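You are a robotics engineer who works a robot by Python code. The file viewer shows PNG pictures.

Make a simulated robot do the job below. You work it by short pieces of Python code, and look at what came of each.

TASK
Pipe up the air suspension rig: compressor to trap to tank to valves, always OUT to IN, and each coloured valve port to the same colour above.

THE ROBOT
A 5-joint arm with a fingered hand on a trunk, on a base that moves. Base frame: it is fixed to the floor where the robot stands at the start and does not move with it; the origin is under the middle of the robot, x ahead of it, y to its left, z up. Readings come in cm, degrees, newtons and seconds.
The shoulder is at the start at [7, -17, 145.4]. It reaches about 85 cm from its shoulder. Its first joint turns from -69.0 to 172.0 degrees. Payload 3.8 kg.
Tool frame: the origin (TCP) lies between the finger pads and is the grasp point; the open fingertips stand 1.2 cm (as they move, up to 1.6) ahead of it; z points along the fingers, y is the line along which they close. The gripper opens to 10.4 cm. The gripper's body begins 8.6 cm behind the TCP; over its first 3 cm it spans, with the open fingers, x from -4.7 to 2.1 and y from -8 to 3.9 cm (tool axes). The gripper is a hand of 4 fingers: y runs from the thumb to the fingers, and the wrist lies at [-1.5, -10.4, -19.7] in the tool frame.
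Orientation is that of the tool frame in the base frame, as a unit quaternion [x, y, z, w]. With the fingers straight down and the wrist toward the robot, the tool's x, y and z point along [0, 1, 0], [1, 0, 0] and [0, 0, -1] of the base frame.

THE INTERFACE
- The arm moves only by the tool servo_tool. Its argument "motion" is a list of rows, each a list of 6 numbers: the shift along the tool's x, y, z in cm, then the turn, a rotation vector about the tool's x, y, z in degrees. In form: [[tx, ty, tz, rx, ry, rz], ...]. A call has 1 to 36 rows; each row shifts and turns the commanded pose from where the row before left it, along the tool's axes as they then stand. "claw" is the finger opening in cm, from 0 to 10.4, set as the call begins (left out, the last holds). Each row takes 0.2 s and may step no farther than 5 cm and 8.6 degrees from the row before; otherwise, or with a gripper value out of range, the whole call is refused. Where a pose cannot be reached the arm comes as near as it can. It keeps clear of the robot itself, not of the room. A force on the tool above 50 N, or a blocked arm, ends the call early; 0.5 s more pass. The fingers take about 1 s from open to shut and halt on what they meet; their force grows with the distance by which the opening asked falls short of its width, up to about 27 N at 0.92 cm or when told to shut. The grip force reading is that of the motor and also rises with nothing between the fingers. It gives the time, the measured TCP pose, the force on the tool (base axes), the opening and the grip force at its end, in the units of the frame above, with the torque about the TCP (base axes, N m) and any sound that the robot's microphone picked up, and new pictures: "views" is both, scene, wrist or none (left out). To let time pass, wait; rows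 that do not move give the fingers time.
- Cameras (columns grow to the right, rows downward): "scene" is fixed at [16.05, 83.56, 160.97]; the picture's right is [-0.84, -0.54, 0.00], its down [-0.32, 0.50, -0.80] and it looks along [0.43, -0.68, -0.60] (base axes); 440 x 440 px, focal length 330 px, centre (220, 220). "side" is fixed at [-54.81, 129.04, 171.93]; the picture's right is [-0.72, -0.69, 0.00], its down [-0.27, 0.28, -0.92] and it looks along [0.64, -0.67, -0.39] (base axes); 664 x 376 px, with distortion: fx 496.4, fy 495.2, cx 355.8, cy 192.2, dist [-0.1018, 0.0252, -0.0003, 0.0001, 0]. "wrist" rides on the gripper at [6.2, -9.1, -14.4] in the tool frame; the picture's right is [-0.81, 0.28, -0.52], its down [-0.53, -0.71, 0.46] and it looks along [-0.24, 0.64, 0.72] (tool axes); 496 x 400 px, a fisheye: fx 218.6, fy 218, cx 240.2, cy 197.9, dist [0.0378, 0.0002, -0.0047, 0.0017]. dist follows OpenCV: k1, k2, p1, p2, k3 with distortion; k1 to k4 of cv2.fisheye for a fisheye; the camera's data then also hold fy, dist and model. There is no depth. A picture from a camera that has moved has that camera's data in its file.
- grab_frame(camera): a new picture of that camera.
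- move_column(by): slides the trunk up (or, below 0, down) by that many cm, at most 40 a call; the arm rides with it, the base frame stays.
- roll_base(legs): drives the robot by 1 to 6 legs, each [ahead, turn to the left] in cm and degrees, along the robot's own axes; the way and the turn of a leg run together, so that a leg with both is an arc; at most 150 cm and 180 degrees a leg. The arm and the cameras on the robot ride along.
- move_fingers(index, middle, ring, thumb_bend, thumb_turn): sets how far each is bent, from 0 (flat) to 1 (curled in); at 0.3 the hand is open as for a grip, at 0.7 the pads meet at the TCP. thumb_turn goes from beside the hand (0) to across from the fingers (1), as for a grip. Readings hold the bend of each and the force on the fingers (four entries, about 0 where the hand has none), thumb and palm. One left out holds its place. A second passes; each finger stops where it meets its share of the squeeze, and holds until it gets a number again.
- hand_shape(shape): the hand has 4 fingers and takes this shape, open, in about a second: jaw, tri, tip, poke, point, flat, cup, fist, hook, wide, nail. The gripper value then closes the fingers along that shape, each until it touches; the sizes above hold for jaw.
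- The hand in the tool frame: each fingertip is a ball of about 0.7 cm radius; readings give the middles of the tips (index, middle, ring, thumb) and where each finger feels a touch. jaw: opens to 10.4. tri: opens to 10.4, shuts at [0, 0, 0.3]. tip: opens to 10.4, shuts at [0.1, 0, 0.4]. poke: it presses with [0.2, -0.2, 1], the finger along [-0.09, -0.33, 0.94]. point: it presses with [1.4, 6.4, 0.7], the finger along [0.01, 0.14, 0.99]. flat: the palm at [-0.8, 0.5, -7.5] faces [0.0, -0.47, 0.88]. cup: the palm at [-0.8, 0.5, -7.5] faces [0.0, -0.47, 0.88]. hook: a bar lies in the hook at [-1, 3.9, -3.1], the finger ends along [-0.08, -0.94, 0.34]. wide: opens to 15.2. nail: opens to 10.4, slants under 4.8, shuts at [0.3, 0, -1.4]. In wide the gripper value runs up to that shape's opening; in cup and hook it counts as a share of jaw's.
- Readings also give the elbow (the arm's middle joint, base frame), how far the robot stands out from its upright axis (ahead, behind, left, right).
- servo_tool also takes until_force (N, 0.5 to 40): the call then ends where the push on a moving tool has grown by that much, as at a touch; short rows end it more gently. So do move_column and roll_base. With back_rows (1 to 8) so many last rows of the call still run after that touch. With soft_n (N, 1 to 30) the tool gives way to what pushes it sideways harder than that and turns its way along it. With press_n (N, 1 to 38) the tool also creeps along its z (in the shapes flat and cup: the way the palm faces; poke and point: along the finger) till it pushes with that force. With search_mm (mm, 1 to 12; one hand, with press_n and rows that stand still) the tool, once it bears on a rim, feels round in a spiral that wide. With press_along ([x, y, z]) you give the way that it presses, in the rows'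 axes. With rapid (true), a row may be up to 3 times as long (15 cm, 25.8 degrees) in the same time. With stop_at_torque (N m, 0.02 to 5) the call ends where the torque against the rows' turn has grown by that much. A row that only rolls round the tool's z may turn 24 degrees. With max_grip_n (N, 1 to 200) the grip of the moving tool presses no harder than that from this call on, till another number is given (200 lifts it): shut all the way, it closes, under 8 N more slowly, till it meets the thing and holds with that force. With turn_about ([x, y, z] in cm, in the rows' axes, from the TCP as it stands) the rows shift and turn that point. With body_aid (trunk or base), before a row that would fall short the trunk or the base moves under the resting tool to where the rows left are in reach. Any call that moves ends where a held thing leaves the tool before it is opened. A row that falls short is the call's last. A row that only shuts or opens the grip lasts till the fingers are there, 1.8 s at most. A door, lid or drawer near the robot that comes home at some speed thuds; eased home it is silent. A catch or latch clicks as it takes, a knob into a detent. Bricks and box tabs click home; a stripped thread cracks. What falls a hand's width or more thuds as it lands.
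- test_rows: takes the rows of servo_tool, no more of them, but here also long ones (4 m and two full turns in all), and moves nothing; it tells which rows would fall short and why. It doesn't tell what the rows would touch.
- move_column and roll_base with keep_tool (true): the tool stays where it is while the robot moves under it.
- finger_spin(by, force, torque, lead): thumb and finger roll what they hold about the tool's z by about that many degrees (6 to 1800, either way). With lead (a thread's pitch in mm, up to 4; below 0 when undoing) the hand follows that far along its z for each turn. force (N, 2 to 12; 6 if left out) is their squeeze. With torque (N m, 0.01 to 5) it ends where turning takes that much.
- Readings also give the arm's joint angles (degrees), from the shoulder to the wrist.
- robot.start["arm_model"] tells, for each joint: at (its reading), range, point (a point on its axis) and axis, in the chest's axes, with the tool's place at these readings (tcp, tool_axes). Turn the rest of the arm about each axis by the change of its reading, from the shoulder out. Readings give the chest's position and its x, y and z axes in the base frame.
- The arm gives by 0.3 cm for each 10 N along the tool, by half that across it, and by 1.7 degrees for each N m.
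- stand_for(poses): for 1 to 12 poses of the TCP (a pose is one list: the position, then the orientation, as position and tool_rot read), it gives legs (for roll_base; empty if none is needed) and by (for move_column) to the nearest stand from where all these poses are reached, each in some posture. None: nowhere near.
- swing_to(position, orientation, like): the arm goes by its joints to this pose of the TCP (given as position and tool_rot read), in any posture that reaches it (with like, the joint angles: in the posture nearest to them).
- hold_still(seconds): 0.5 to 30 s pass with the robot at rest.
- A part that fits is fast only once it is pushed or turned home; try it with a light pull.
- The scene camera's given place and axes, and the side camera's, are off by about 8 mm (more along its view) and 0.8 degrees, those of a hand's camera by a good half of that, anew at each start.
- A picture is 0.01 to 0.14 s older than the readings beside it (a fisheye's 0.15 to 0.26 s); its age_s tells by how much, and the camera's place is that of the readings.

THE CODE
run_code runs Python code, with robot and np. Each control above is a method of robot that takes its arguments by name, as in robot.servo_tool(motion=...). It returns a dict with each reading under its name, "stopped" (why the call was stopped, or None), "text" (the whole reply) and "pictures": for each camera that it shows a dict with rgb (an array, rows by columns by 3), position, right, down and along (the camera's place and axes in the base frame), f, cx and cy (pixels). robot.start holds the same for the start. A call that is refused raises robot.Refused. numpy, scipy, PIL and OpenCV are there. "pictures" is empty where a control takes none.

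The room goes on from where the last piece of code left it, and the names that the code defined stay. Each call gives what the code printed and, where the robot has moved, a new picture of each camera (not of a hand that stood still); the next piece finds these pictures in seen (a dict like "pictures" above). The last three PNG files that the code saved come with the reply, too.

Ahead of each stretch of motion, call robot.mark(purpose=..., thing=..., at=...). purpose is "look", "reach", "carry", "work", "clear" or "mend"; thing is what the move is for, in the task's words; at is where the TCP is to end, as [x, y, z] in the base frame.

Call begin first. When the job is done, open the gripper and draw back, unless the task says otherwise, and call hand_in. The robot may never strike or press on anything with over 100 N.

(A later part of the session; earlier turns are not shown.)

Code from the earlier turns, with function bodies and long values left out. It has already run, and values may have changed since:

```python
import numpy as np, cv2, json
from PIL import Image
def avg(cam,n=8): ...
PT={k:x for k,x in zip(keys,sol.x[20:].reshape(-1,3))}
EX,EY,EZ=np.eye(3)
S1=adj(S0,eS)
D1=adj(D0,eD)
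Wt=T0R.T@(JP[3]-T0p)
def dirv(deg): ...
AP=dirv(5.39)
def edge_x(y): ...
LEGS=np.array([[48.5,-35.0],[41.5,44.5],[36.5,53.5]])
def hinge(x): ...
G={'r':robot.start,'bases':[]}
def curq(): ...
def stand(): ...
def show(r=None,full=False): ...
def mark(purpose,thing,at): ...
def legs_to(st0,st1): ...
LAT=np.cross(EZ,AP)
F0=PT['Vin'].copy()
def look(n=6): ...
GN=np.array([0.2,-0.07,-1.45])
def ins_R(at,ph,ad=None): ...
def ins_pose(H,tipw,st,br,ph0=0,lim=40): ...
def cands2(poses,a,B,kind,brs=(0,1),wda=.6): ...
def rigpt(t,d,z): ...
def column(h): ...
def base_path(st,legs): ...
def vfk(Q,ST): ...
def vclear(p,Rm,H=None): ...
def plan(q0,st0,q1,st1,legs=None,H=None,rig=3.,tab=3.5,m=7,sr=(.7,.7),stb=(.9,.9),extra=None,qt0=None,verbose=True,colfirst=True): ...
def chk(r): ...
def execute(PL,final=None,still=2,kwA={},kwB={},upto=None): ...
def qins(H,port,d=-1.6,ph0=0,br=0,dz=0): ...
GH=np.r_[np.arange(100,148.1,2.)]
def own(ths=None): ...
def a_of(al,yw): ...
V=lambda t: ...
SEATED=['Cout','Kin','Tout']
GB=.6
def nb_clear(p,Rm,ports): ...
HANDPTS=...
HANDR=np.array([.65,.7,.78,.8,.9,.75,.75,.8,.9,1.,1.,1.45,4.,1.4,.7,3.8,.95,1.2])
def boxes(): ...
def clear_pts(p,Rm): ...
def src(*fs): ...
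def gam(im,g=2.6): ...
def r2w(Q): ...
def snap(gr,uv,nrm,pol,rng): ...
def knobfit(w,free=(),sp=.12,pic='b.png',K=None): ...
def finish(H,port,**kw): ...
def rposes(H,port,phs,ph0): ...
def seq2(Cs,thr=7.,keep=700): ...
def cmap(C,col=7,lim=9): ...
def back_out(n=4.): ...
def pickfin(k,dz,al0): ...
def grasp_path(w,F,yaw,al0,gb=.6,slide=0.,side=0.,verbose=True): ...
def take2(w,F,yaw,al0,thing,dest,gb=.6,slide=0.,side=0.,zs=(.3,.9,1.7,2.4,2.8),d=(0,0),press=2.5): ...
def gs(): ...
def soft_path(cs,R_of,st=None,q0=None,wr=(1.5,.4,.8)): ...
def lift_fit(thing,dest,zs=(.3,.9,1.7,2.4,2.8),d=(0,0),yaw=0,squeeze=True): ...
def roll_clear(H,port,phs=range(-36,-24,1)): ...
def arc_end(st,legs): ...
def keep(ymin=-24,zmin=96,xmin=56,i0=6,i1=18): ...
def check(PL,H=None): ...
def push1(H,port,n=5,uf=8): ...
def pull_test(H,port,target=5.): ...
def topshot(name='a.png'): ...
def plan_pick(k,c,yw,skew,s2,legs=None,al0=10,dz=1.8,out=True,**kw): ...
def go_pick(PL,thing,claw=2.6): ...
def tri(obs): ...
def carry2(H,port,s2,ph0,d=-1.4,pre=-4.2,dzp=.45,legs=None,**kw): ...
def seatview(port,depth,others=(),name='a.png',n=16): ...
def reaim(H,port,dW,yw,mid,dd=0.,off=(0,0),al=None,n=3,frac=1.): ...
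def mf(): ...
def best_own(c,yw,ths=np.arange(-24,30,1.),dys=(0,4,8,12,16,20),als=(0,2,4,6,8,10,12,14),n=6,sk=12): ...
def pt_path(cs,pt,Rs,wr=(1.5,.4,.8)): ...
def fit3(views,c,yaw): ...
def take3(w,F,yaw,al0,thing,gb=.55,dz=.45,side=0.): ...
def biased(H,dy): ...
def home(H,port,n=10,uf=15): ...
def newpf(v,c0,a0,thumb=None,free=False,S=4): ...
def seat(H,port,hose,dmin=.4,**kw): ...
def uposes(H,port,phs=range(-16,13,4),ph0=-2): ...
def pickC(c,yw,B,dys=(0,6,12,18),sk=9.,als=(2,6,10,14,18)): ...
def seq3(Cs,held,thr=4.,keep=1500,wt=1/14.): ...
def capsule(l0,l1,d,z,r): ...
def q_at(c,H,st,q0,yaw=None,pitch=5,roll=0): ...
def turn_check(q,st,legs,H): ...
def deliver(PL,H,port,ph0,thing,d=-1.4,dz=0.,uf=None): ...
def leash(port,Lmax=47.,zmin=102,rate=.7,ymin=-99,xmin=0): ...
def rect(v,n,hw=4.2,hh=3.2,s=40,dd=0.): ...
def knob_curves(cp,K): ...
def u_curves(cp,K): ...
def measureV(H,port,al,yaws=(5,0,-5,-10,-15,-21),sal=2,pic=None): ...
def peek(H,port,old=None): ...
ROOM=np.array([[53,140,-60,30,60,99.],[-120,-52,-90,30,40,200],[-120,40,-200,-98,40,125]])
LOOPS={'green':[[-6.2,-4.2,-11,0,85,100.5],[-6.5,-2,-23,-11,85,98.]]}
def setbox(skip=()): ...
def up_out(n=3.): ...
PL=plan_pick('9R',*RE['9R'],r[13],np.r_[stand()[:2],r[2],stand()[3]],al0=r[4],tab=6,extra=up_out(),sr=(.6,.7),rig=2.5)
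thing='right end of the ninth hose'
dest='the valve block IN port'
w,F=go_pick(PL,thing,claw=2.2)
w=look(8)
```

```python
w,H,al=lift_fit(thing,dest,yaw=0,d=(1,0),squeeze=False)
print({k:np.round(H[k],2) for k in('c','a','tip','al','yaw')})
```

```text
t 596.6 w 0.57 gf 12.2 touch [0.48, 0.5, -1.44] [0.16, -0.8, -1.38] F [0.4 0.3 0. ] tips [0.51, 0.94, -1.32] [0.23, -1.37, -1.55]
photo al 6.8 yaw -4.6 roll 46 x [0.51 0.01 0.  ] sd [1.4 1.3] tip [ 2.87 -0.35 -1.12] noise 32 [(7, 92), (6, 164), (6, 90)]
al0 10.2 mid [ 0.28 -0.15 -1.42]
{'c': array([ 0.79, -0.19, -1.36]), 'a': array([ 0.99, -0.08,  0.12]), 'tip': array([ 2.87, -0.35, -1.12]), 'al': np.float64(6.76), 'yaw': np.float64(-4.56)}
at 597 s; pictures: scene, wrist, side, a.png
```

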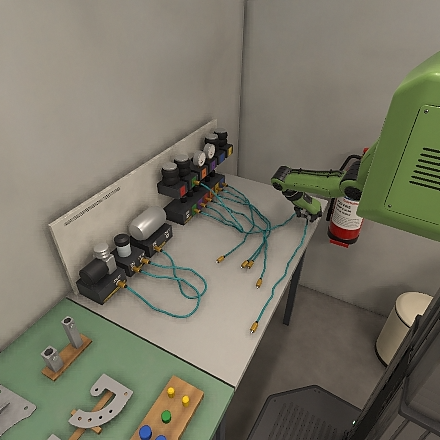

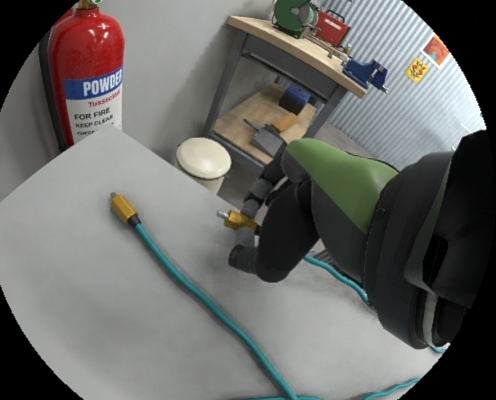

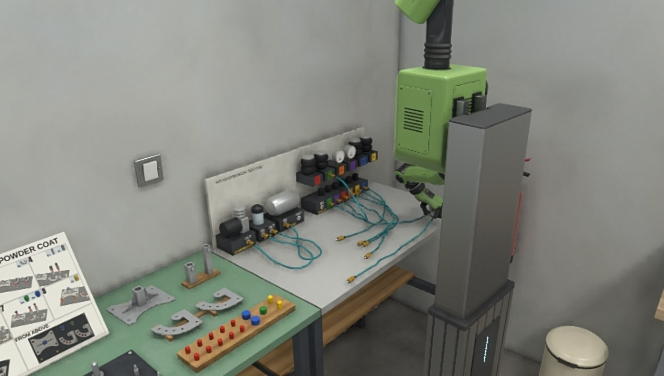

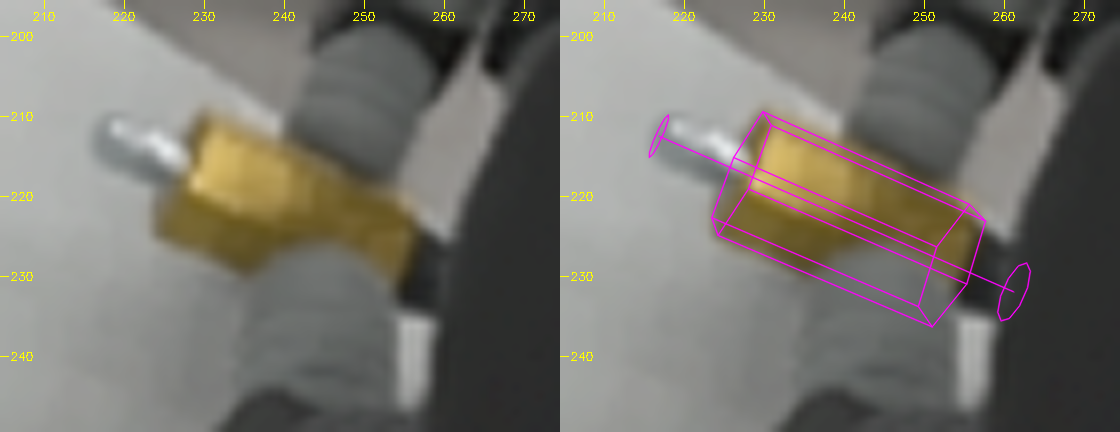

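```python
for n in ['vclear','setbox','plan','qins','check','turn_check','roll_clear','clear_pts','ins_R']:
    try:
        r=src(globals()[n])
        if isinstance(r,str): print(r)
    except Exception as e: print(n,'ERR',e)
C=cands2(rposes(H,'Vin',(-12,-8,-4,0,4),-4),AP,own(np.arange(26,56,1.)),'ins',brs=(0,)); C=C[np.argsort(C[:,7])]; print(np.round(C[:15],1))
```

```text
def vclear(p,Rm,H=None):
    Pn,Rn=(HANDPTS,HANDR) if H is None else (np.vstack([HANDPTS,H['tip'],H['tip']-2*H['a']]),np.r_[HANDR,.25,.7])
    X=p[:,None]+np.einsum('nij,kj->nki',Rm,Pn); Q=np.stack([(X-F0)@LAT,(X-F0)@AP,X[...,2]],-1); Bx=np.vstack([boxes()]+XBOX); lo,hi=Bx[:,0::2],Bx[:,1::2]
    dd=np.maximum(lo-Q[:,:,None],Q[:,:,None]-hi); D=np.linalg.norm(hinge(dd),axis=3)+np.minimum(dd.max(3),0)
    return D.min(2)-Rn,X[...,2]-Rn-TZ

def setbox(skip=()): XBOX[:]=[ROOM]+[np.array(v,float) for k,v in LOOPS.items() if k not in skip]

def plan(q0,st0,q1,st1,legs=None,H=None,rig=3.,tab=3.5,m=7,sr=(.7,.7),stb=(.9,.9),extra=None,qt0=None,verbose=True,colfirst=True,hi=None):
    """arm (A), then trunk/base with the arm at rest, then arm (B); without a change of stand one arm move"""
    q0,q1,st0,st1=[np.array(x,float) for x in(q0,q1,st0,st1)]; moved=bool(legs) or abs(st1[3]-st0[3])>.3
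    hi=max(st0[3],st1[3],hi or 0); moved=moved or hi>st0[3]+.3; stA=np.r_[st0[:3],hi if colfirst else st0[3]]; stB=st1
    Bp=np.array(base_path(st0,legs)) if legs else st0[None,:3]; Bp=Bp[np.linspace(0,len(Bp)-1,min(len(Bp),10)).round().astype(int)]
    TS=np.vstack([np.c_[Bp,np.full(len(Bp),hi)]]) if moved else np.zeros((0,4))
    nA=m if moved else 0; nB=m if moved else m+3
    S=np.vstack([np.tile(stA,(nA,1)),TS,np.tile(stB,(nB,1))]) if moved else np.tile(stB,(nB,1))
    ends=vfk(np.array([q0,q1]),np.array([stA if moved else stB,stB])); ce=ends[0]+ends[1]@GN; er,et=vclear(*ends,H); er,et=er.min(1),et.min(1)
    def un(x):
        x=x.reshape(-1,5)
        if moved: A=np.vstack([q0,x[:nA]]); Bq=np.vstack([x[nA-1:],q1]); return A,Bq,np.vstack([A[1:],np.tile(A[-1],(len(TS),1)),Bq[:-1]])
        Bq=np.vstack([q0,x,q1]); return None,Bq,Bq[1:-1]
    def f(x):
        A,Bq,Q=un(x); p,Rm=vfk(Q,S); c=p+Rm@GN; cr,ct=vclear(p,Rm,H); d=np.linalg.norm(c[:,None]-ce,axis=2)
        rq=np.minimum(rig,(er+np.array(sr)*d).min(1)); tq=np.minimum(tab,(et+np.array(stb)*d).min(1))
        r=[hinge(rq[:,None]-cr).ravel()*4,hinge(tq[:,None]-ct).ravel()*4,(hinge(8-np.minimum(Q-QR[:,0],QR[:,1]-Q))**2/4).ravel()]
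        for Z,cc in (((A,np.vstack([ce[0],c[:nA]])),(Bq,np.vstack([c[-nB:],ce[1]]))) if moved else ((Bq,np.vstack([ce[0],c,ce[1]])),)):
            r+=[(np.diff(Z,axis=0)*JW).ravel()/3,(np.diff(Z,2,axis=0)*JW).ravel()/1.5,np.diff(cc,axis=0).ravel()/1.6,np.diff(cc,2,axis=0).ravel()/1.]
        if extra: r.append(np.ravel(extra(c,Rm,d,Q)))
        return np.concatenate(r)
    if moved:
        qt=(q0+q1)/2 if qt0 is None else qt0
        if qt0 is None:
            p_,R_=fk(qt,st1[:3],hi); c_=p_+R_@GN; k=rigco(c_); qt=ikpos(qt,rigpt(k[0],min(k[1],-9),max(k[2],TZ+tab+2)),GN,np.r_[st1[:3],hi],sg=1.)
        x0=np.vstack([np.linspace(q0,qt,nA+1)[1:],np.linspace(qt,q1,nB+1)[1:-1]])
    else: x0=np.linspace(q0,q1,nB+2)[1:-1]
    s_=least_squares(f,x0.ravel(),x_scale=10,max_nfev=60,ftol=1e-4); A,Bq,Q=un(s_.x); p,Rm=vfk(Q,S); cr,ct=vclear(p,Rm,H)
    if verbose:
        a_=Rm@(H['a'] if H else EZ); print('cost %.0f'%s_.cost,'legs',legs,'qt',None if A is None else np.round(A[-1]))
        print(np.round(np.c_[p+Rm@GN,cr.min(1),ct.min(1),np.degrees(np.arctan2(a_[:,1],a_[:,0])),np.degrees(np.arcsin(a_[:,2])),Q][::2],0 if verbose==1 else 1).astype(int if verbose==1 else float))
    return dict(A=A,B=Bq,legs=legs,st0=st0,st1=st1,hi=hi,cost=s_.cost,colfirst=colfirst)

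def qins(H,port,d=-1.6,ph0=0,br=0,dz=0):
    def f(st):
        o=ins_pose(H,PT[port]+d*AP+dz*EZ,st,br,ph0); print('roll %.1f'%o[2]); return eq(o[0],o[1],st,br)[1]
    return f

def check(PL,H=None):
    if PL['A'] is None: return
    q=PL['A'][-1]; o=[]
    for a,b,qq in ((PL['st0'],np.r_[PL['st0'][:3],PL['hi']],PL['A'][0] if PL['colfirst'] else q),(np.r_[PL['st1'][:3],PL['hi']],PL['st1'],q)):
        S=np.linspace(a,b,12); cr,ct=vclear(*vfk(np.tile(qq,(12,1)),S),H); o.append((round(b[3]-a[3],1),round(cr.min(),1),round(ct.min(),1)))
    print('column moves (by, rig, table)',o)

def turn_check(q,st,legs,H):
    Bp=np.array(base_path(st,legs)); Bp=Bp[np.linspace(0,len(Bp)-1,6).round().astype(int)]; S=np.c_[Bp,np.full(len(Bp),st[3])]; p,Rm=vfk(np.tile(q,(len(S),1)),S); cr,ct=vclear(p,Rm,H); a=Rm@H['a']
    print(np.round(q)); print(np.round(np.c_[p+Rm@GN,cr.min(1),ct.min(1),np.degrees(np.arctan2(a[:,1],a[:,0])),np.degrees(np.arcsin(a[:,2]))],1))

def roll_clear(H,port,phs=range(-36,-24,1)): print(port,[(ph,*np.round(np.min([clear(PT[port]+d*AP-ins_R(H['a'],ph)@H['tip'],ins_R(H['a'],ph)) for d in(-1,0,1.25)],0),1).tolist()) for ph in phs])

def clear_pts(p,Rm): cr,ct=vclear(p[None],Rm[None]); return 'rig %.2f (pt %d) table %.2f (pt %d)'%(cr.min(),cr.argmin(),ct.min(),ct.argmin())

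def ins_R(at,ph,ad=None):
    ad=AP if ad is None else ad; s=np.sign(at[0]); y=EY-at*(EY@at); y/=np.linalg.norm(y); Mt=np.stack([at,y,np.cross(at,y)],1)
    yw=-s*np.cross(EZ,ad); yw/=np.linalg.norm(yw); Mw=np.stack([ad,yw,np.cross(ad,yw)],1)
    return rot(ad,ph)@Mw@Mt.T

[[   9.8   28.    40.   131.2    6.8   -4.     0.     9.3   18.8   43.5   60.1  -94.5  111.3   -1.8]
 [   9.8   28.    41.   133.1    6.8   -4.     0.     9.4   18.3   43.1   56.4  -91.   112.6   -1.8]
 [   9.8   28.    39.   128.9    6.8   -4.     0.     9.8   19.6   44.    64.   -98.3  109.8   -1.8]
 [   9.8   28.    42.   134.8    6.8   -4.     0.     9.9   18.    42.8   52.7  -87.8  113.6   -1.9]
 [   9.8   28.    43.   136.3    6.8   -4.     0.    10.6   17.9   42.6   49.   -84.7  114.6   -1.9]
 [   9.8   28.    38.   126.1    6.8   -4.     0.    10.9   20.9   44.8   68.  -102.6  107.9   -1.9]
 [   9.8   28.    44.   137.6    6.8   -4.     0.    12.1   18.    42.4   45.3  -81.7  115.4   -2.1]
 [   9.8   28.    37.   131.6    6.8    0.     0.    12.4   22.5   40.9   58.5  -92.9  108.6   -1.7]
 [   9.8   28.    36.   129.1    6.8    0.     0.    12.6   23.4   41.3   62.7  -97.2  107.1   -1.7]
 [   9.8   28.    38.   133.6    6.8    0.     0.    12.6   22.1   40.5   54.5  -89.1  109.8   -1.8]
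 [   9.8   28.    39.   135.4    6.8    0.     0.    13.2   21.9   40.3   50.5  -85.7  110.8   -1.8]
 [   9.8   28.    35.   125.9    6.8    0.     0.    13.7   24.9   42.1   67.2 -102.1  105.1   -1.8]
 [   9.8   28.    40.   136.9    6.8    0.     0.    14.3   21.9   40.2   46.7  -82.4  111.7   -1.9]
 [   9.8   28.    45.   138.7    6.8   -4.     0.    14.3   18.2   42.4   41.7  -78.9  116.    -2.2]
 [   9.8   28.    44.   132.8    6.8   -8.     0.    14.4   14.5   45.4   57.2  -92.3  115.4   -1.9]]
at 597 s; pictures: none, as the robot has not moved
```

```python
setbox(skip=('green',))
roll_clear(H,'Vin',range(-16,13,4))
st=stand()
for th,h in ((40,131.2),(41,133.1),(42,134.8),(38,133.6),(39,135.4),(41,135)):
    s2=np.r_[st[:2],th,h]; o=[ins_pose(H,PT['Vin']+d*AP,s2,0,-3) for d in(-4.2,-1.4,0,1.25)]
    print(th,h,[round(x[2],1) for x in o],[round(nb_clear(x[0],x[1],['Vgreen']),2) for x in o],[clear_pts(x[0],x[1]) for x in o[-1:]])
print(HANDPTS.round(1),HANDR)
print(boxes().round(1))
```

```text
Vin [(-16, -1.2, 1.0), (-12, -0.4, 1.2), (-8, 0.4, 1.4), (-4, 0.5, 1.6), (0, 0.3, 1.9), (4, 0.0, 1.8), (8, -0.1, 1.7), (12, -1.0, 1.7)]
40 131.2 [-8.8, -6.0, -4.5, -2.9] [2.14, 1.19, 0.88, 0.75] ['rig 0.52 (pt 2) table 1.70 (pt 2)']
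41 133.1 [-8.8, -6.1, -4.5, -2.9] [2.14, 1.19, 0.88, 0.75] ['rig 0.52 (pt 2) table 1.70 (pt 2)']
42 134.8 [-8.8, -6.1, -4.5, -2.9] [2.14, 1.19, 0.88, 0.75] ['rig 0.52 (pt 2) table 1.70 (pt 2)']
38 133.6 [-4.7, -2.0, -0.5, 1.1] [2.0, 0.98, 0.68, 0.52] ['rig 0.20 (pt 15) table 1.84 (pt 0)']
39 135.4 [-4.7, -2.1, -0.5, 1.1] [2.0, 0.98, 0.67, 0.52] ['rig 0.20 (pt 15) table 1.84 (pt 0)']
41 135 [-7.4, -4.7, -3.1, -1.5] [2.09, 1.12, 0.82, 0.67] ['rig 0.43 (pt 15) table 1.77 (pt 2)']
[[  0.4   0.8  -1.4]
 [  0.2  -1.3  -1.5]
 [  0.2  -3.4  -1.5]
 [  0.4   2.6  -2.6]
 [  0.6   4.6  -4.6]
 [ -0.9   1.   -3.1]
 [ -2.6   1.   -3.8]
 [ -2.6   3.   -4.6]
 [ -3.8   3.   -8.6]
 [ -3.8  -2.  -10. ]
 [  1.3   3.   -8.6]
 [  6.4  -9.6 -15. ]
 [ -1.5 -10.4 -19.7]
 [  0.   -4.6  -6.5]
 [  4.   -8.6 -14.8]
 [ -1.2  -7.3 -14. ]
 [  0.   -4.1  -3.8]
 [  1.   -1.5 -10.8]] [0.65 0.7  0.78 0.8  0.9  0.75 0.75 0.8  0.9  1.   1.   1.45 4.   1.4  0.7  3.8  0.95 1.2 ]
[[-30.3   2.7   0.    9.   85.   90. ]
 [-29.   -3.    3.3   6.   90.   92.7]
 [-38.2   5.7   0.    9.   97.9 102.1]
 [-38.    5.5   0.8   8.  102.1 109. ]
 [ 10.   24.    0.    9.   85.   90. ]
 [ 10.5  24.    1.    9.   90.   98.5]
 [ 25.4  33.6   0.    9.   85.   90. ]
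 [ 27.   32.    1.8   8.   90.   97.2]
 [ 35.   46.    0.    9.   85.   90. ]
 [ 35.3  46.    1.5   8.   90.   99.3]
 [-39.   48.    9.   11.   85.  111.6]]
at 597 s; pictures: none, as the robot has not moved
```

```python
setbox()
def trail(P0,Lmax=53.5,Lmin=51.,wmin=.25,zg=105.):
    P0=np.array(P0,float)
    def f(c,Rm,d,Q):
        D=np.linalg.norm(c-P0,axis=1); k=np.stack([(c-F0)@LAT,(c-F0)@AP],1)
        near=np.clip((3-k[:,0])/3,0,1)*np.clip((k[:,1]+34)/8,0,1)*np.clip((d[:,1]-5)/6,0,1)
        return np.r_[hinge(D-Lmax)*3,hinge(Lmin-D)*wmin*np.clip(d[:,1]/10,0,1),hinge(zg-c[:,2])*near*1.]
    return f
st=stand(); s2=np.r_[st[:2],41,133.1]
PL=carry2(H,'Vin',s2,-6,extra=trail([38.7,34,85.7],wmin=.6),colfirst=False)
def showD(PL,P0):
    out=[]
    for nm,Z,S in (('A',PL['A'],np.r_[PL['st0']]),('B',PL['B'],PL['st1'])):
        if Z is None: continue
        p,Rm=vfk(Z,S); c=p+Rm@GN; print(nm); print(np.round(np.c_[c,np.linalg.norm(c-P0,axis=1)],1))
        if nm=='A' and PL['legs']:
            Bp=np.array(base_path(PL['st0'],PL['legs'])); Bp=Bp[np.linspace(0,len(Bp)-1,6).round().astype(int)]; p,Rm=vfk(np.tile(Z[-1],(6,1)),np.c_[Bp,np.full(6,PL['hi'])]); c=p+Rm@GN; print('base'); print(np.round(np.c_[c,np.linalg.norm(c-P0,axis=1)],1))
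showD(PL,np.array([38.7,34,85.7]))
```

```text
roll -9.1
cost 236 legs [[0, 40.0192849493435]] qt [  12.   28.   95. -107.  147.]
[[  45.3  -18.7   89.8    9.8    4.   -68.1    5.4   12.8   26.2   61.2 -103.7  154.9]
 [  47.9  -17.7   92.8    9.9    7.   -63.5    7.6   10.8   26.8   71.9 -106.3  153. ]
 [  50.8  -16.4   96.5   11.1   10.6  -58.7   10.7    9.7   27.4   82.2 -107.9  150.8]
 [  55.   -14.8  101.3   10.    15.4  -53.8   15.4   10.9   27.7   91.4 -108.3  148.1]
 [  57.6  -14.2  104.4   10.7   18.4  -51.6   19.    12.5   28.1   95.3 -107.5  146.7]
 [  63.    -7.1  104.4    6.6   18.4  -43.6   19.    12.5   28.1   95.3 -107.5  146.7]
 [  68.2    2.7  104.4    5.1   18.4  -33.6   19.    12.5   28.1   95.3 -107.5  146.7]
 [  71.2   11.   104.4    8.1   18.4  -25.6   19.    12.5   28.1   95.3 -107.5  146.7]
 [  73.2   22.   104.4    9.2   18.4  -15.6   19.    12.5   28.1   95.3 -107.5  146.7]
 [  73.5   26.4   91.9    5.4    5.9  -11.6   19.    12.5   28.1   95.3 -107.5  146.7]
 [  77.1   13.7   91.9    3.6    6.1   -9.9   20.6    9.4   39.5   85.4 -104.5  143.8]
 [  77.3    7.4   90.9    2.1    5.    -5.4   15.6    7.4   43.7   78.8 -102.3  136.8]
 [  76.5    5.1   89.5   -0.1    3.3   -0.6    7.9    6.8   44.3   74.8 -101.3  128. ]]
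column moves (by, rig, table) [(np.float64(0.0), np.float64(10.7), np.float64(18.4)), (np.float64(-12.5), np.float64(5.4), np.float64(5.9))]
roll -7.5
roll -6.1
B fine: rig [ 0.2 -0.1 -0.2 -0.4 -0.5 -0.7 -0.8 -0.9 -0.9 -1.  -1.  -1.  -1.  -1.1] tab [3.6 3.3 3.1 2.8 2.5 2.3 2.  1.8 1.7 1.7 1.6 1.6 1.6 1.5]
A
[[ 43.9 -19.1  88.4  53.4]
 [ 45.3 -18.7  89.8  53.2]
 [ 46.6 -18.2  91.2  53.1]
 [ 47.9 -17.7  92.8  53. ]
 [ 49.2 -17.1  94.5  52.9]
 [ 50.8 -16.4  96.5  53. ]
 [ 52.6 -15.6  98.7  53.2]
 [ 55.  -14.8 101.3  53.7]
 [ 57.6 -14.2 104.4  55. ]]
base
[[ 57.6 -14.2 104.4  55. ]
 [ 63.   -7.1 104.4  51.3]
 [ 67.3   0.6 104.4  47.8]
 [ 70.6   8.9 104.4  44.7]
 [ 72.6  17.6 104.4  42.1]
 [ 73.5  26.4 104.4  40.2]]
B
[[73.5 26.4 91.9 36.1]
 [75.8 19.5 91.9 40.4]
 [77.1 13.7 91.9 43.9]
 [77.5  9.8 91.5 46.1]
 [77.3  7.4 90.9 47.2]
 [77.   5.9 90.2 47.7]
 [76.5  5.1 89.5 47.8]
 [76.2  4.6 88.7 47.7]
 [75.9  4.3 88.1 47.7]
 [77.4  4.4 87.7 48.8]
 [78.7  4.5 87.6 49.7]]
at 597 s; pictures: none, as the robot has not moved
```

```python
st=stand(); s2=np.r_[st[:2],41,133.1]; s1=np.r_[st[:2],41,st[3]]
qf=qins(H,'Vin',-4.2,-6,dz=.45)(s2)
cB=rigpt(5.,-8.5,90.); qB=q_at(cB,H,s2,qf,yaw=0,pitch=6); print(qf.round(),qB.round())
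def trail2(P0,cend,**kw):
    t=trail(P0,**kw)
    return lambda c,Rm,d,Q: np.r_[t(c,Rm,d,Q),hinge(c[:,1]-23)*.6]
PL=plan(curq(),st,qB,s1,legs_to(st,s1),H,rig=4.,tab=4.,verbose=2,sr=(.7,.45),m=8,extra=trail2([38.7,34,85.7],cB,wmin=.5,Lmax=54.),colfirst=False); showD(PL,np.array([38.7,34,85.7]))
S=np.linspace(s1,s2,8); p,Rm=vfk(np.tile(qB,(8,1)),S); cr,ct=vclear(p,Rm,H); print(np.round(np.c_[p+Rm@GN,cr.min(1),cr.argmin(1),ct.min(1)],1))
```

```text
roll -9.1
[   7.   44.   72. -100.  118.] [   5.   42.   85. -108.  127.]
cost 127 legs [[0, 40.0192849493435]] qt [   6.   32.  100. -108.  137.]
[[  45.2  -18.8   89.8   10.     4.1  -66.6    4.6   12.5   26.4   61.5 -103.7  153.2]
 [  47.6  -18.    92.9   10.4    7.1  -59.     5.7    9.9   27.4   73.  -106.1  148.2]
 [  49.8  -17.    96.5   11.9   10.7  -50.8    8.3    7.5   28.8   84.2 -107.5  143.2]
 [  52.3  -16.1  101.    11.6   15.2  -42.6   13.     6.    30.7   95.  -108.   138.6]
 [  53.7  -15.9  103.8   12.    17.9  -38.4   16.4    5.7   32.2  100.1 -107.7  136.5]
 [  59.3   -9.4  103.8    6.5   17.9  -30.4   16.4    5.7   32.2  100.1 -107.7  136.5]
 [  65.1   -0.2  103.8    4.9   17.9  -20.4   16.4    5.7   32.2  100.1 -107.7  136.5]
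 [  68.5    7.8  103.8    6.4   17.9  -12.4   16.4    5.7   32.2  100.1 -107.7  136.5]
 [  71.1   18.3  103.8   10.5   17.9   -2.4   16.4    5.7   32.2  100.1 -107.7  136.5]
 [  71.6   22.6  103.8    9.8   17.9    1.6   16.4    5.7   32.2  100.1 -107.7  136.5]
 [  74.    14.9  104.2    7.4   18.5    0.6   15.7    4.5   39.3   93.6 -107.3  135.9]
 [  74.4   11.3  103.8    5.5   18.     0.7   13.     3.9   41.7   89.5 -107.2  133.7]
 [  74.2    9.9  103.1    5.4   17.2    1.4    9.7    4.    42.1   86.8 -107.3  130.6]]
A
[[ 43.9 -19.1  88.4  53.4]
 [ 45.2 -18.8  89.8  53.3]
 [ 46.4 -18.4  91.3  53.3]
 [ 47.6 -18.   92.9  53.2]
 [ 48.7 -17.5  94.7  53.2]
 [ 49.8 -17.   96.5  53.4]
 [ 51.  -16.5  98.6  53.6]
 [ 52.3 -16.1 101.   54.1]
 [ 53.7 -15.9 103.8  55.2]]
base
[[ 53.7 -15.9 103.8  55.2]
 [ 59.3  -9.4 103.8  51.3]
 [ 64.1  -2.1 103.8  47.7]
 [ 67.7   5.7 103.8  44.4]
 [ 70.2  14.  103.8  41.5]
 [ 71.6  22.6 103.8  39.2]]
B
[[ 71.6  22.6 103.8  39.2]
 [ 73.1  18.2 104.1  42.1]
 [ 74.   14.9 104.2  44.2]
 [ 74.3  12.7 104.1  45.4]
 [ 74.4  11.3 103.8  46. ]
 [ 74.3  10.4 103.5  46.3]
 [ 74.2   9.9 103.1  46.3]
 [ 74.    9.5 102.8  46.3]
 [ 73.8   9.2 102.5  46.2]]
[[ 73.8   9.2 102.5   5.6  18.   16.4]
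 [ 73.8   9.2 100.7   5.3   4.   14.6]
 [ 73.8   9.2  98.9   4.5   4.   12.9]
 [ 73.8   9.2  97.1   3.3   4.   11.1]
 [ 73.8   9.2  95.3   2.4   4.    9.3]
 [ 73.8   9.2  93.6   2.3   4.    7.5]
 [ 73.8   9.2  91.8   2.3   4.    5.7]
 [ 73.8   9.2  90.    2.3   4.    3.9]]
at 597 s; pictures: none, as the robot has not moved
```

```python
mark('carry',thing+' to '+dest,PT['Vin']-4*AP+1.4*EZ)
execute(PL,still=0); gs()
column(133.1); chk(G['r']); gs(); print(stand()); show()
topshot('b.png')
```

```text
rows 9 clear [26.58  2.61] every row is in reach
rows 8 clear [ 7.26 16.29] every row is in reach
t 603.8 stop None p [ 73.97   8.73 101.02] F [0.4, 0.0, -1.5] T [0.01, 0.0, -0.01] w 0.66 gf 11.8 q [   4.5   42.    84.5 -107.6  127.3] st [  9.81  27.99  40.91 145.45] fkerr [ 0.04 -0.08  0.17] [-0.08  0.03  0.11]
   > touch: [[0.52, 0.45, -1.41], -, -, [0.39, -0.84, -1.42]]
   > joints allow a turn about the tool's z of: [0.0, 0.0]
ff [11.4, 0.1, 0.0, 0.0, 11.3, 0.0] tips [[0.48, 0.86, -1.42], [-0.9, -0.17, -5.93], [-2.52, -0.39, -6.58], [0.4, -1.3, -1.59]] bend [0.75, 1.0, 1.0, 0.5, 1.0]
t 603.8 w 0.66 gf 11.8 touch [0.52, 0.45, -1.41] [0.39, -0.84, -1.42] F [-0.   0.4 -1.5] tips [0.48, 0.86, -1.42] [0.4, -1.3, -1.59]
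t 605.8 w 0.66 gf 12.0 touch [0.51, 0.42, -1.41] [0.47, -0.8, -1.39] F [ 0.2 -1.2 -0.3] tips [0.48, 0.86, -1.42] [0.4, -1.3, -1.59]
[  9.81  27.98  40.9  133.44]
t 605.8 stop None p [74.01  8.76 88.78] F [-1.2, 0.1, -0.3] T [-0.01, -0.01, -0.01] w 0.66 gf 12.0 q [   4.5   41.9   84.6 -107.6  127.3] st [  9.81  27.98  40.9  133.44] fkerr [ 0.12 -0.15 -0.02] [-0.08  0.02  0.06]
   > touch: [[0.51, 0.42, -1.41], -, -, [0.47, -0.8, -1.39]]
[(60.41, 16.44, 4.0), (52.14, 14.11, 5.4), (44.77, 18.82, 3.9), (34.78, -21.19, 9.3)]
at 606 s; pictures: scene, wrist, side, b.png
```

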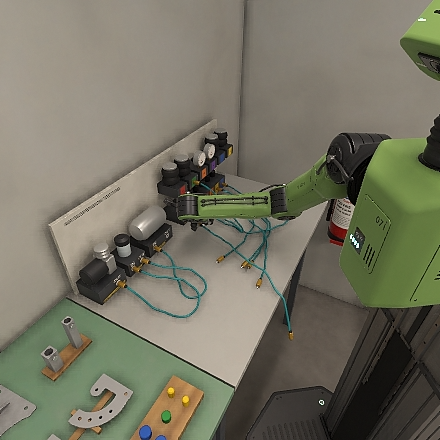

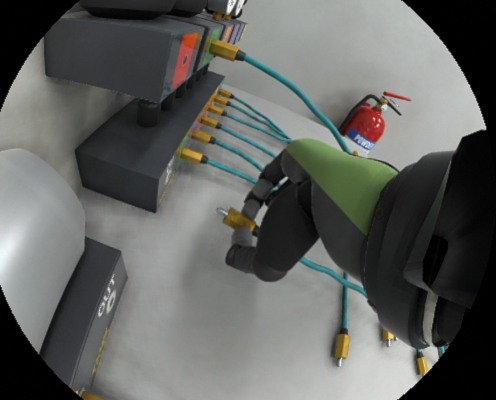

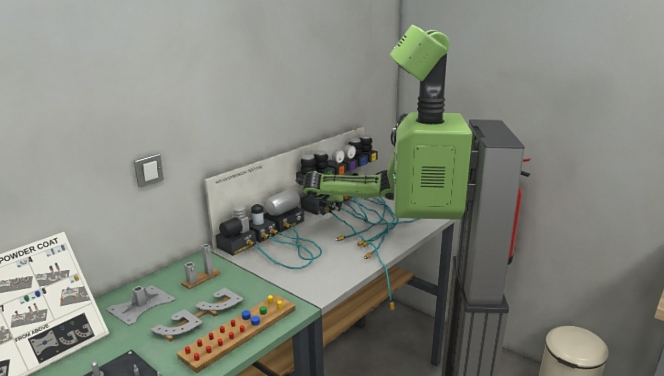

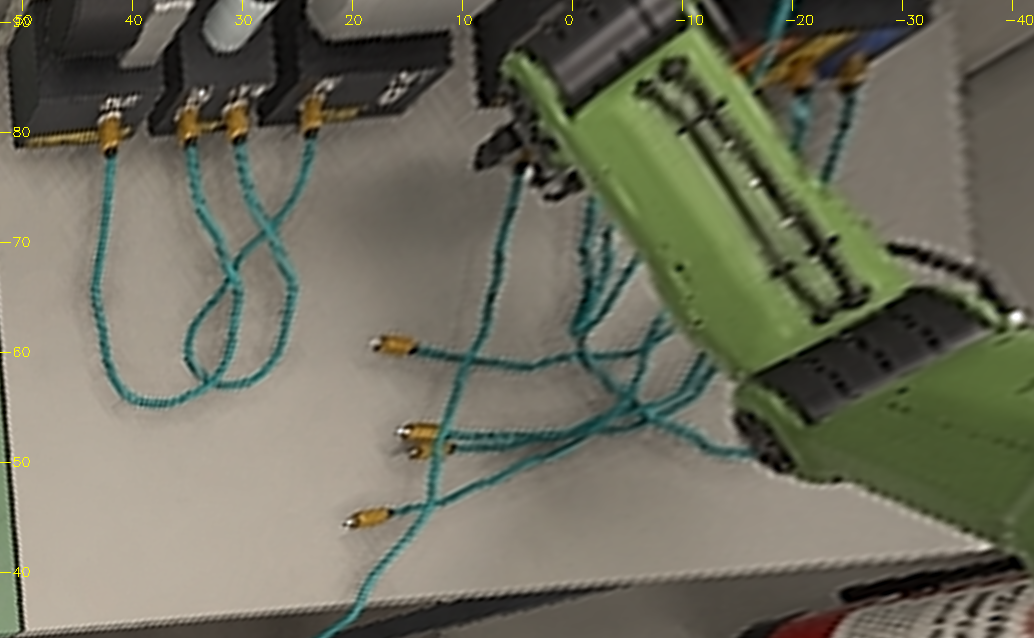

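```python
sc=avg('scene',12); sd=avg('side',12)
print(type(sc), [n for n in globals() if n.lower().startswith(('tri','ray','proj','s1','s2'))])
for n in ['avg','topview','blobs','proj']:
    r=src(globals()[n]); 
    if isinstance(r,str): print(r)
A=sc if isinstance(sc,np.ndarray) else sc['rgb']; B=sd if isinstance(sd,np.ndarray) else sd['rgb']
a_=cv2.resize(gam(A[270:350,255:315],1.3),None,fx=9,fy=9,interpolation=cv2.INTER_CUBIC); b_=cv2.resize(gam(B[240:320,355:415],1.3),None,fx=9,fy=9,interpolation=cv2.INTER_CUBIC)
Image.fromarray(np.hstack([a_,b_]).astype(np.uint8)).save('a.png')
```

```text
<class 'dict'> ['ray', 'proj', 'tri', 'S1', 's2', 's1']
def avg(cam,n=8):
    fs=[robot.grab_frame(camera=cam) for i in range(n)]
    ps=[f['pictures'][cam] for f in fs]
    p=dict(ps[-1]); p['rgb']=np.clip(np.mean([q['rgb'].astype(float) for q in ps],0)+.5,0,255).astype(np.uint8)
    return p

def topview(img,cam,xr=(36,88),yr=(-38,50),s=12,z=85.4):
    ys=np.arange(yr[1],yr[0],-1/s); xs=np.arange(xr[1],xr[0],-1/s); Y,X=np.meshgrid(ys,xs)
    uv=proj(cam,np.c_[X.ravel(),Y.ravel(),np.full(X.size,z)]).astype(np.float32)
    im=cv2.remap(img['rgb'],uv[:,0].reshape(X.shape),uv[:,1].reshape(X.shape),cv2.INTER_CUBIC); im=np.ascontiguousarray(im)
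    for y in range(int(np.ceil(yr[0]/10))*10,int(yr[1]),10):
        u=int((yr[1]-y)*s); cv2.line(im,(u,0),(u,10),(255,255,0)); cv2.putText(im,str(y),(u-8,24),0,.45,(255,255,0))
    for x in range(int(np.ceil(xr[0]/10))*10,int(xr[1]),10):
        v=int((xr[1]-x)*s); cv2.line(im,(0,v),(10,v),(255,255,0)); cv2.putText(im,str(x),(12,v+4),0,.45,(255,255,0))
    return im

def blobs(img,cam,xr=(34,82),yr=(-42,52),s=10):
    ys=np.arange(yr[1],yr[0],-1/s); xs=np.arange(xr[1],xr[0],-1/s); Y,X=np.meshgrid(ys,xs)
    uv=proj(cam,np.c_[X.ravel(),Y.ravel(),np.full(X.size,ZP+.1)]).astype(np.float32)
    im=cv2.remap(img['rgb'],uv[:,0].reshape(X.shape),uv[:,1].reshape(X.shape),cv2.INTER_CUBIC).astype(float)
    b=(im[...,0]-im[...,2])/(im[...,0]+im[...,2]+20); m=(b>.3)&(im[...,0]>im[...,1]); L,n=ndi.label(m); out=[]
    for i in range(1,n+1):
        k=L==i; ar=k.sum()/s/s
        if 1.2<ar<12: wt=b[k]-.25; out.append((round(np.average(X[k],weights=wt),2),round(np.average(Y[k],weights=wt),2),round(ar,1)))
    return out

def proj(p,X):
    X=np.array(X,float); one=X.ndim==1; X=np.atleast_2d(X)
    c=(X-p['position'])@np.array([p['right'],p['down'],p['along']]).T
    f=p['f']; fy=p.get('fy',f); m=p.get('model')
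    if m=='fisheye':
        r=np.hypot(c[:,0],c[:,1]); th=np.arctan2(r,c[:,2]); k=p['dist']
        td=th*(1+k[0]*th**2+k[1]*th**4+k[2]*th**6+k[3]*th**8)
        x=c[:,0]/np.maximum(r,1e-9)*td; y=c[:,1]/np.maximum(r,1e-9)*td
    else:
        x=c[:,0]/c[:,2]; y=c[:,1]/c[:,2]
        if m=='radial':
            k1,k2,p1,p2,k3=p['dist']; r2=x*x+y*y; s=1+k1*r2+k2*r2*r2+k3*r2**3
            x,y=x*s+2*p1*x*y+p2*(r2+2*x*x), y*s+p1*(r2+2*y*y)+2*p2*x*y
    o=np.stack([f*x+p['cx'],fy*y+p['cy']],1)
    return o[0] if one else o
at 607 s; pictures: a.png
```

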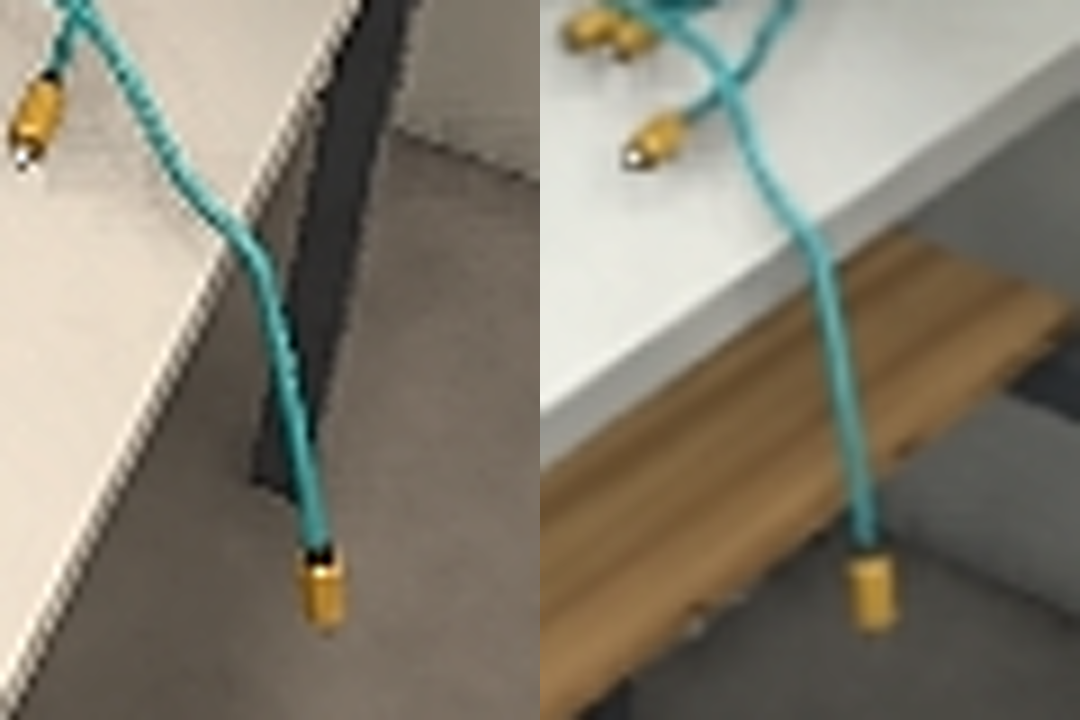

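```python
cS=lambda x,y:(255+(x+.5)/9-.5,270+(y+.5)/9-.5); cD=lambda x,y:(355+(x-540+.5)/9-.5,240+(y+.5)/9-.5)
for nm,a_,b_ in (('7L',(38,112),(662,135)),('plug',(323,597),(874,591)),('boot',(319,545),(866,538)),('edge',(240,240),(808,240)),('cross',(80,12),(728,85))):
    print(nm,tri([(S1,cS(*a_)),(D1,cD(*b_))]).round(2))
print(edge_x(np.array([-20,0,19,34.])),LEGS)
print(G['r']['text'])
print(robot.start['arm_model'])
```

```text
7L [44.91 18.35 85.67]
plug [31.13 21.73 73.17]
boot [31.77 21.4  75.11]
edge [37.1  18.8  84.54]
cross [45.99 13.21 85.41]
[41.5  39.59 37.78 36.35] [[ 48.5 -35. ]
 [ 41.5  44.5]
 [ 36.5  53.5]]
time_s: 605.8
position: [74.01, 8.76, 88.78]
tool_rot: [0.992, -0.02, 0.115, 0.053]
force: [-1.2, 0.1, -0.3]
wrist_torque: [-0.01, -0.01, -0.01]
grip_width: 0.66
grasp_force: 12.0
shape: nail
bend: [0.75, 1.0, 1.0, 0.5, 1.0]
finger forces: [11.4, 0.1, 0.1, 0.1, 11.3, 0.0]
fingertips: [[0.48, 0.86, -1.42], [-0.9, -0.17, -5.93], [-2.52, -0.39, -6.58], [0.4, -1.3, -1.59]]
touch: [[0.51, 0.42, -1.41], -, -, [0.47, -0.8, -1.39]]
joint angles: [4.5, 41.9, 0.0, 84.6, 0.0, -107.6, 127.3]
elbow: [45.07, 5.74, 108.39]
trunk travel left (down, up): [-78.5, 15.5]
robot x, y, heading: [9.67, 28.02, 40.7]
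stands out: [48.1, 27.2, 30.9, 60.4]
chest position: [9.92, 27.91, 133.44]
chest axes: [[0.756, 0.6546, 0.0001], [-0.6546, 0.756, 0.0], [0.0, -0.0001, 1.0]]
{'at': [-53.0, 127.45, 0.0, 85.37, 0.0, 4.64, 127.44], 'range': [[-66.0, 170.0], [-23.0, 147.0], [0.0, 0.0], [2.0, 144.0], [0.0, 0.0], [-115.0, 115.0], [-172.0, 172.0]], 'point': [[6.99, -10.0, 0.01], [6.99, -16.92, 0.01], [11.94, -25.0, 3.74], [25.26, -43.87, 10.08], [32.35, -46.8, 4.4], [44.67, -48.04, -10.37], [47.98, -48.04, -14.77]], 'axis': [[0.0, -1.0, 0.0003], [-0.6019, 0.0002, 0.7986], [0.0, 0.0, 0.0], [0.634, 0.6082, 0.4777], [0.0, 0.0, 0.0], [0.634, 0.6082, 0.4777], [0.6019, -0.0002, -0.7986]], 'slides': [False, False, False, False, False, False, False], 'tcp': [55.12, -46.54, -30.1], 'tool_axes': [[-0.0001, 1.0, -0.0003], [1.0, 0.0001, 0.0001], [0.0001, -0.0003, -1.0]]}
at 607 s; pictures: none, as the robot has not moved
```

```python
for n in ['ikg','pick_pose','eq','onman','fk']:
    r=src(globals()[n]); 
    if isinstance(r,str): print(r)
print(GN,GB,GH[[0,-1]],Wt)
def dir3(yaw,pit): return np.r_[np.cos(np.radians(pit))*dirv(yaw)[:2],np.sin(np.radians(pit))]
def air_pose(c,a,al,ph,gb=.6):
    at=a_of(al,0); Rm=ins_R(at,ph,a); return c-gb*a-Rm@GN,Rm
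def tab_clear(p,Rm):
    X=p[:,None]+np.einsum('nij,kj->nki',Rm,HANDPTS); dx=edge_x(X[...,1])-X[...,0]; dz=np.maximum(X[...,2]-85,76-X[...,2])
    return (np.hypot(hinge(dx),hinge(dz))+np.minimum(np.maximum(dx,dz),0)-HANDR)
cH=np.array([32.7,21,78.5]); aH=dir3(155,-55)
for ph in range(-180,180,15):
    p,Rm=air_pose(cH,aH,8,ph); tc=tab_clear(p[None],Rm[None]).min()
    C=cands2([(p,Rm,8,ph,0)],aH,own(np.arange(-20,130,2.)),'pick',brs=(0,1)); C=C[np.argsort(C[:,7])]
    print(ph,'tab %.1f'%tc,'wrist',(p+Rm@Wt).round(),len(C),np.round(C[0,[2,3,6,7,8,9,10,11,12]],0) if len(C) else '')
```

```text
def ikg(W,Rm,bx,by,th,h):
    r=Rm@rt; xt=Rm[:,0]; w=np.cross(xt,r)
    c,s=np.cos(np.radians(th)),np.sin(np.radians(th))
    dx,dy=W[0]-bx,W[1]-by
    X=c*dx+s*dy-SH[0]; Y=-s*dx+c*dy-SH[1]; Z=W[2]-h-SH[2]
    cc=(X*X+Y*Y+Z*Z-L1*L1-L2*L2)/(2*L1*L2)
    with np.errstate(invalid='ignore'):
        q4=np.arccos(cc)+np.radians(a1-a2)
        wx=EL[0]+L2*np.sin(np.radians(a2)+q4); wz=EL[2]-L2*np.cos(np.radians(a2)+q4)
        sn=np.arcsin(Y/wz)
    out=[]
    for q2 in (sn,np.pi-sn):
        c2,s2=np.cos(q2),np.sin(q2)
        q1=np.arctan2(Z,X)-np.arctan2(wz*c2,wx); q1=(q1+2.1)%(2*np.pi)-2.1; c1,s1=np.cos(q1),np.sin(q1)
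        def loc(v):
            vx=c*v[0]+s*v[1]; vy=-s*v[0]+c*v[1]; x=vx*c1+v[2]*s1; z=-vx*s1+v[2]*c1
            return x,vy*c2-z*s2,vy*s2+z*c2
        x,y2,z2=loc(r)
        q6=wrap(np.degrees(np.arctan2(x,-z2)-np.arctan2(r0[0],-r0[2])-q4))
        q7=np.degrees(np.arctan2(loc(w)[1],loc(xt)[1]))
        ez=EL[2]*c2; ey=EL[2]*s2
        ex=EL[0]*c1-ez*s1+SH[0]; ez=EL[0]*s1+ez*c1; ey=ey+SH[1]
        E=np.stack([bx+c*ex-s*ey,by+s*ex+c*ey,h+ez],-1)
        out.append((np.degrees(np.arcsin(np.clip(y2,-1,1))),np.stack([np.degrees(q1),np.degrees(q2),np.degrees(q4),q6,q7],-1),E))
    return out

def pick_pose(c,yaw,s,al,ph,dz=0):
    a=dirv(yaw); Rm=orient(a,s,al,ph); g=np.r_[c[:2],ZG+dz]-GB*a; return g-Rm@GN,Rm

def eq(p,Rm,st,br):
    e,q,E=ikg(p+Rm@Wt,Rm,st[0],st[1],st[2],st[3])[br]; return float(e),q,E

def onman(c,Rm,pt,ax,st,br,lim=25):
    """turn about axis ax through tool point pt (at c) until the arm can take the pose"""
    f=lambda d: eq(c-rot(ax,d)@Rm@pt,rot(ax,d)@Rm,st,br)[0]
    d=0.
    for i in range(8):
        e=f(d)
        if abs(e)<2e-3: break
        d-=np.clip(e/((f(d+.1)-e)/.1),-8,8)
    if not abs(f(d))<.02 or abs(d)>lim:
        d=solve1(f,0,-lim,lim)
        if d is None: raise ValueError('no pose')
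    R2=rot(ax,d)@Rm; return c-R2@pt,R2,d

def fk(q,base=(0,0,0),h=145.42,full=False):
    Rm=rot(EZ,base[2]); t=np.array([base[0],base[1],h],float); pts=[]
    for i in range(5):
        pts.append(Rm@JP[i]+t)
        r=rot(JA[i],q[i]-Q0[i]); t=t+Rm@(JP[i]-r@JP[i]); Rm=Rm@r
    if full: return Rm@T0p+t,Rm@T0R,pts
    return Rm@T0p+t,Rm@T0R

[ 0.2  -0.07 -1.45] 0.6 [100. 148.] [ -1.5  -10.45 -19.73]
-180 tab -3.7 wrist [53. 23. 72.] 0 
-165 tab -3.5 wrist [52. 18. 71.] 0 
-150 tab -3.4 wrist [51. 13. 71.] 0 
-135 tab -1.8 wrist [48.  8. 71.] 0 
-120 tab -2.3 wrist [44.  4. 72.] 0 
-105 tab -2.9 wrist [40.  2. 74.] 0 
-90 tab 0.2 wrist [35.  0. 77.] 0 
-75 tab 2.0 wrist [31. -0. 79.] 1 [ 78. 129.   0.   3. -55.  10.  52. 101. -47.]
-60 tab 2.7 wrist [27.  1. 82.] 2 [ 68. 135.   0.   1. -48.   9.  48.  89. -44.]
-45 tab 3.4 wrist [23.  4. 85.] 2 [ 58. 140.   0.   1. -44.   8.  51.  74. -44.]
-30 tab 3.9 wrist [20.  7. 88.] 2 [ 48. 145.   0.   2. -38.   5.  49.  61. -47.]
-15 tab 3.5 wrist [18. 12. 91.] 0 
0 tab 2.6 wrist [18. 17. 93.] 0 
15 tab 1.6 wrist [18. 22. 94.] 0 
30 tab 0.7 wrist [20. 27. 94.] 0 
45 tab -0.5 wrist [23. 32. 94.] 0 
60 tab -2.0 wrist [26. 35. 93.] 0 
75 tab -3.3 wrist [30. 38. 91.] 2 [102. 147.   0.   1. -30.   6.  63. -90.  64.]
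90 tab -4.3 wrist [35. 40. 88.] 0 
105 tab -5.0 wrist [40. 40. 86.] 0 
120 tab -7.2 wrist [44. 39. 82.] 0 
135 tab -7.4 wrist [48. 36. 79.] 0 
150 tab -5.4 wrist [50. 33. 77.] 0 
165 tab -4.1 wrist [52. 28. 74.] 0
at 607 s; pictures: none, as the robot has not moved
```

```python
setbox(skip=('green',))
PL=carry2(H,'Vin',stand(),-6,rig=2.5,tab=2.2,m=4)
deliver(PL,H,'Vin',-6,thing+' to '+dest)
w,H,dW=measureV(H,'Vin',H['al'],yaws=(5,0,-5,-10),sal=2.5,pic='b.png')
```

```text
roll -8.8
cost 2 legs None qt None
[[  74.1    8.5   90.     5.4    3.9    2.5    5.3    4.8   42.2   82.9 -106.7  126.2]
 [  74.6    7.3   89.5    4.4    3.3    3.2    3.8    5.5   42.7   79.6 -104.7  124. ]
 [  75.2    6.1   89.     3.4    2.8    3.8    2.3    6.2   43.2   76.3 -102.6  121.8]
 [  75.7    4.9   88.4    2.4    2.2    4.6    0.8    6.9   43.6   72.9 -100.4  119.6]]
roll -7.1
roll -5.7
B fine: rig [3.1 2.9 2.7 2.6 2.4 2.3 2.1 1.9 1.6 1.2 1.  0.9 0.8 0.9] tab [2.6 2.5 2.4 2.3 2.2 2.1 2.  1.8 1.8 1.7 1.6 1.6 1.6 1.6]
roll -5.7
roll -5.7
rows 7 clear [0.86 1.55] every row is in reach
t 608.8 stop None p [78.72  4.18 86.04] F [-0.1, 0.3, 0.1] T [0.0, 0.03, -0.01] w 0.6 gf 12.0 q [ 13.5  43.2  62.2 -93.7 115.4] st [  9.81  27.98  40.9  133.44] fkerr [ 0.09  0.02 -0.15] [-0.02 -0.   -0.04]
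   > mean force: [-0.14, 0.22, -0.2]
   > touch: [[0.44, 0.63, -1.44], -, -, [0.35, -0.67, -1.5]]
   > joints allow a turn about the tool's z of: [40.0, -10.0]
ff [11.6, 0.1, 0.0, 0.0, 11.7, 0.0] tips [[0.28, 1.04, -1.35], [-0.9, -0.17, -5.93], [-2.52, -0.39, -6.58], [0.39, -1.22, -1.57]] bend [0.74, 1.0, 1.0, 0.5, 1.0]
t 608.8 w 0.6 gf 12.0 touch [0.44, 0.63, -1.44] [0.35, -0.67, -1.5] F [ 0.2 -0.1 -0.2] tips [0.28, 1.04, -1.35] [0.39, -1.22, -1.57]
knob fit [0.42 0.07 0.09] sd [0.04 0.02 0.04] rms 0.57 n 82
photo al 6.6 yaw 2.6 roll 40 x [ 0.52 -0.01  0.03] sd [1.9 1.7] tip [ 2.95 -0.   -1.12] noise 18 [(6, 27)]
tip rel [-0.08 -1.14  0.11] axis left/up [-7.3  1.3] F [ 0.2 -0.1 -0.2]
at 609 s; pictures: scene, wrist, side, b.png, a.png
```

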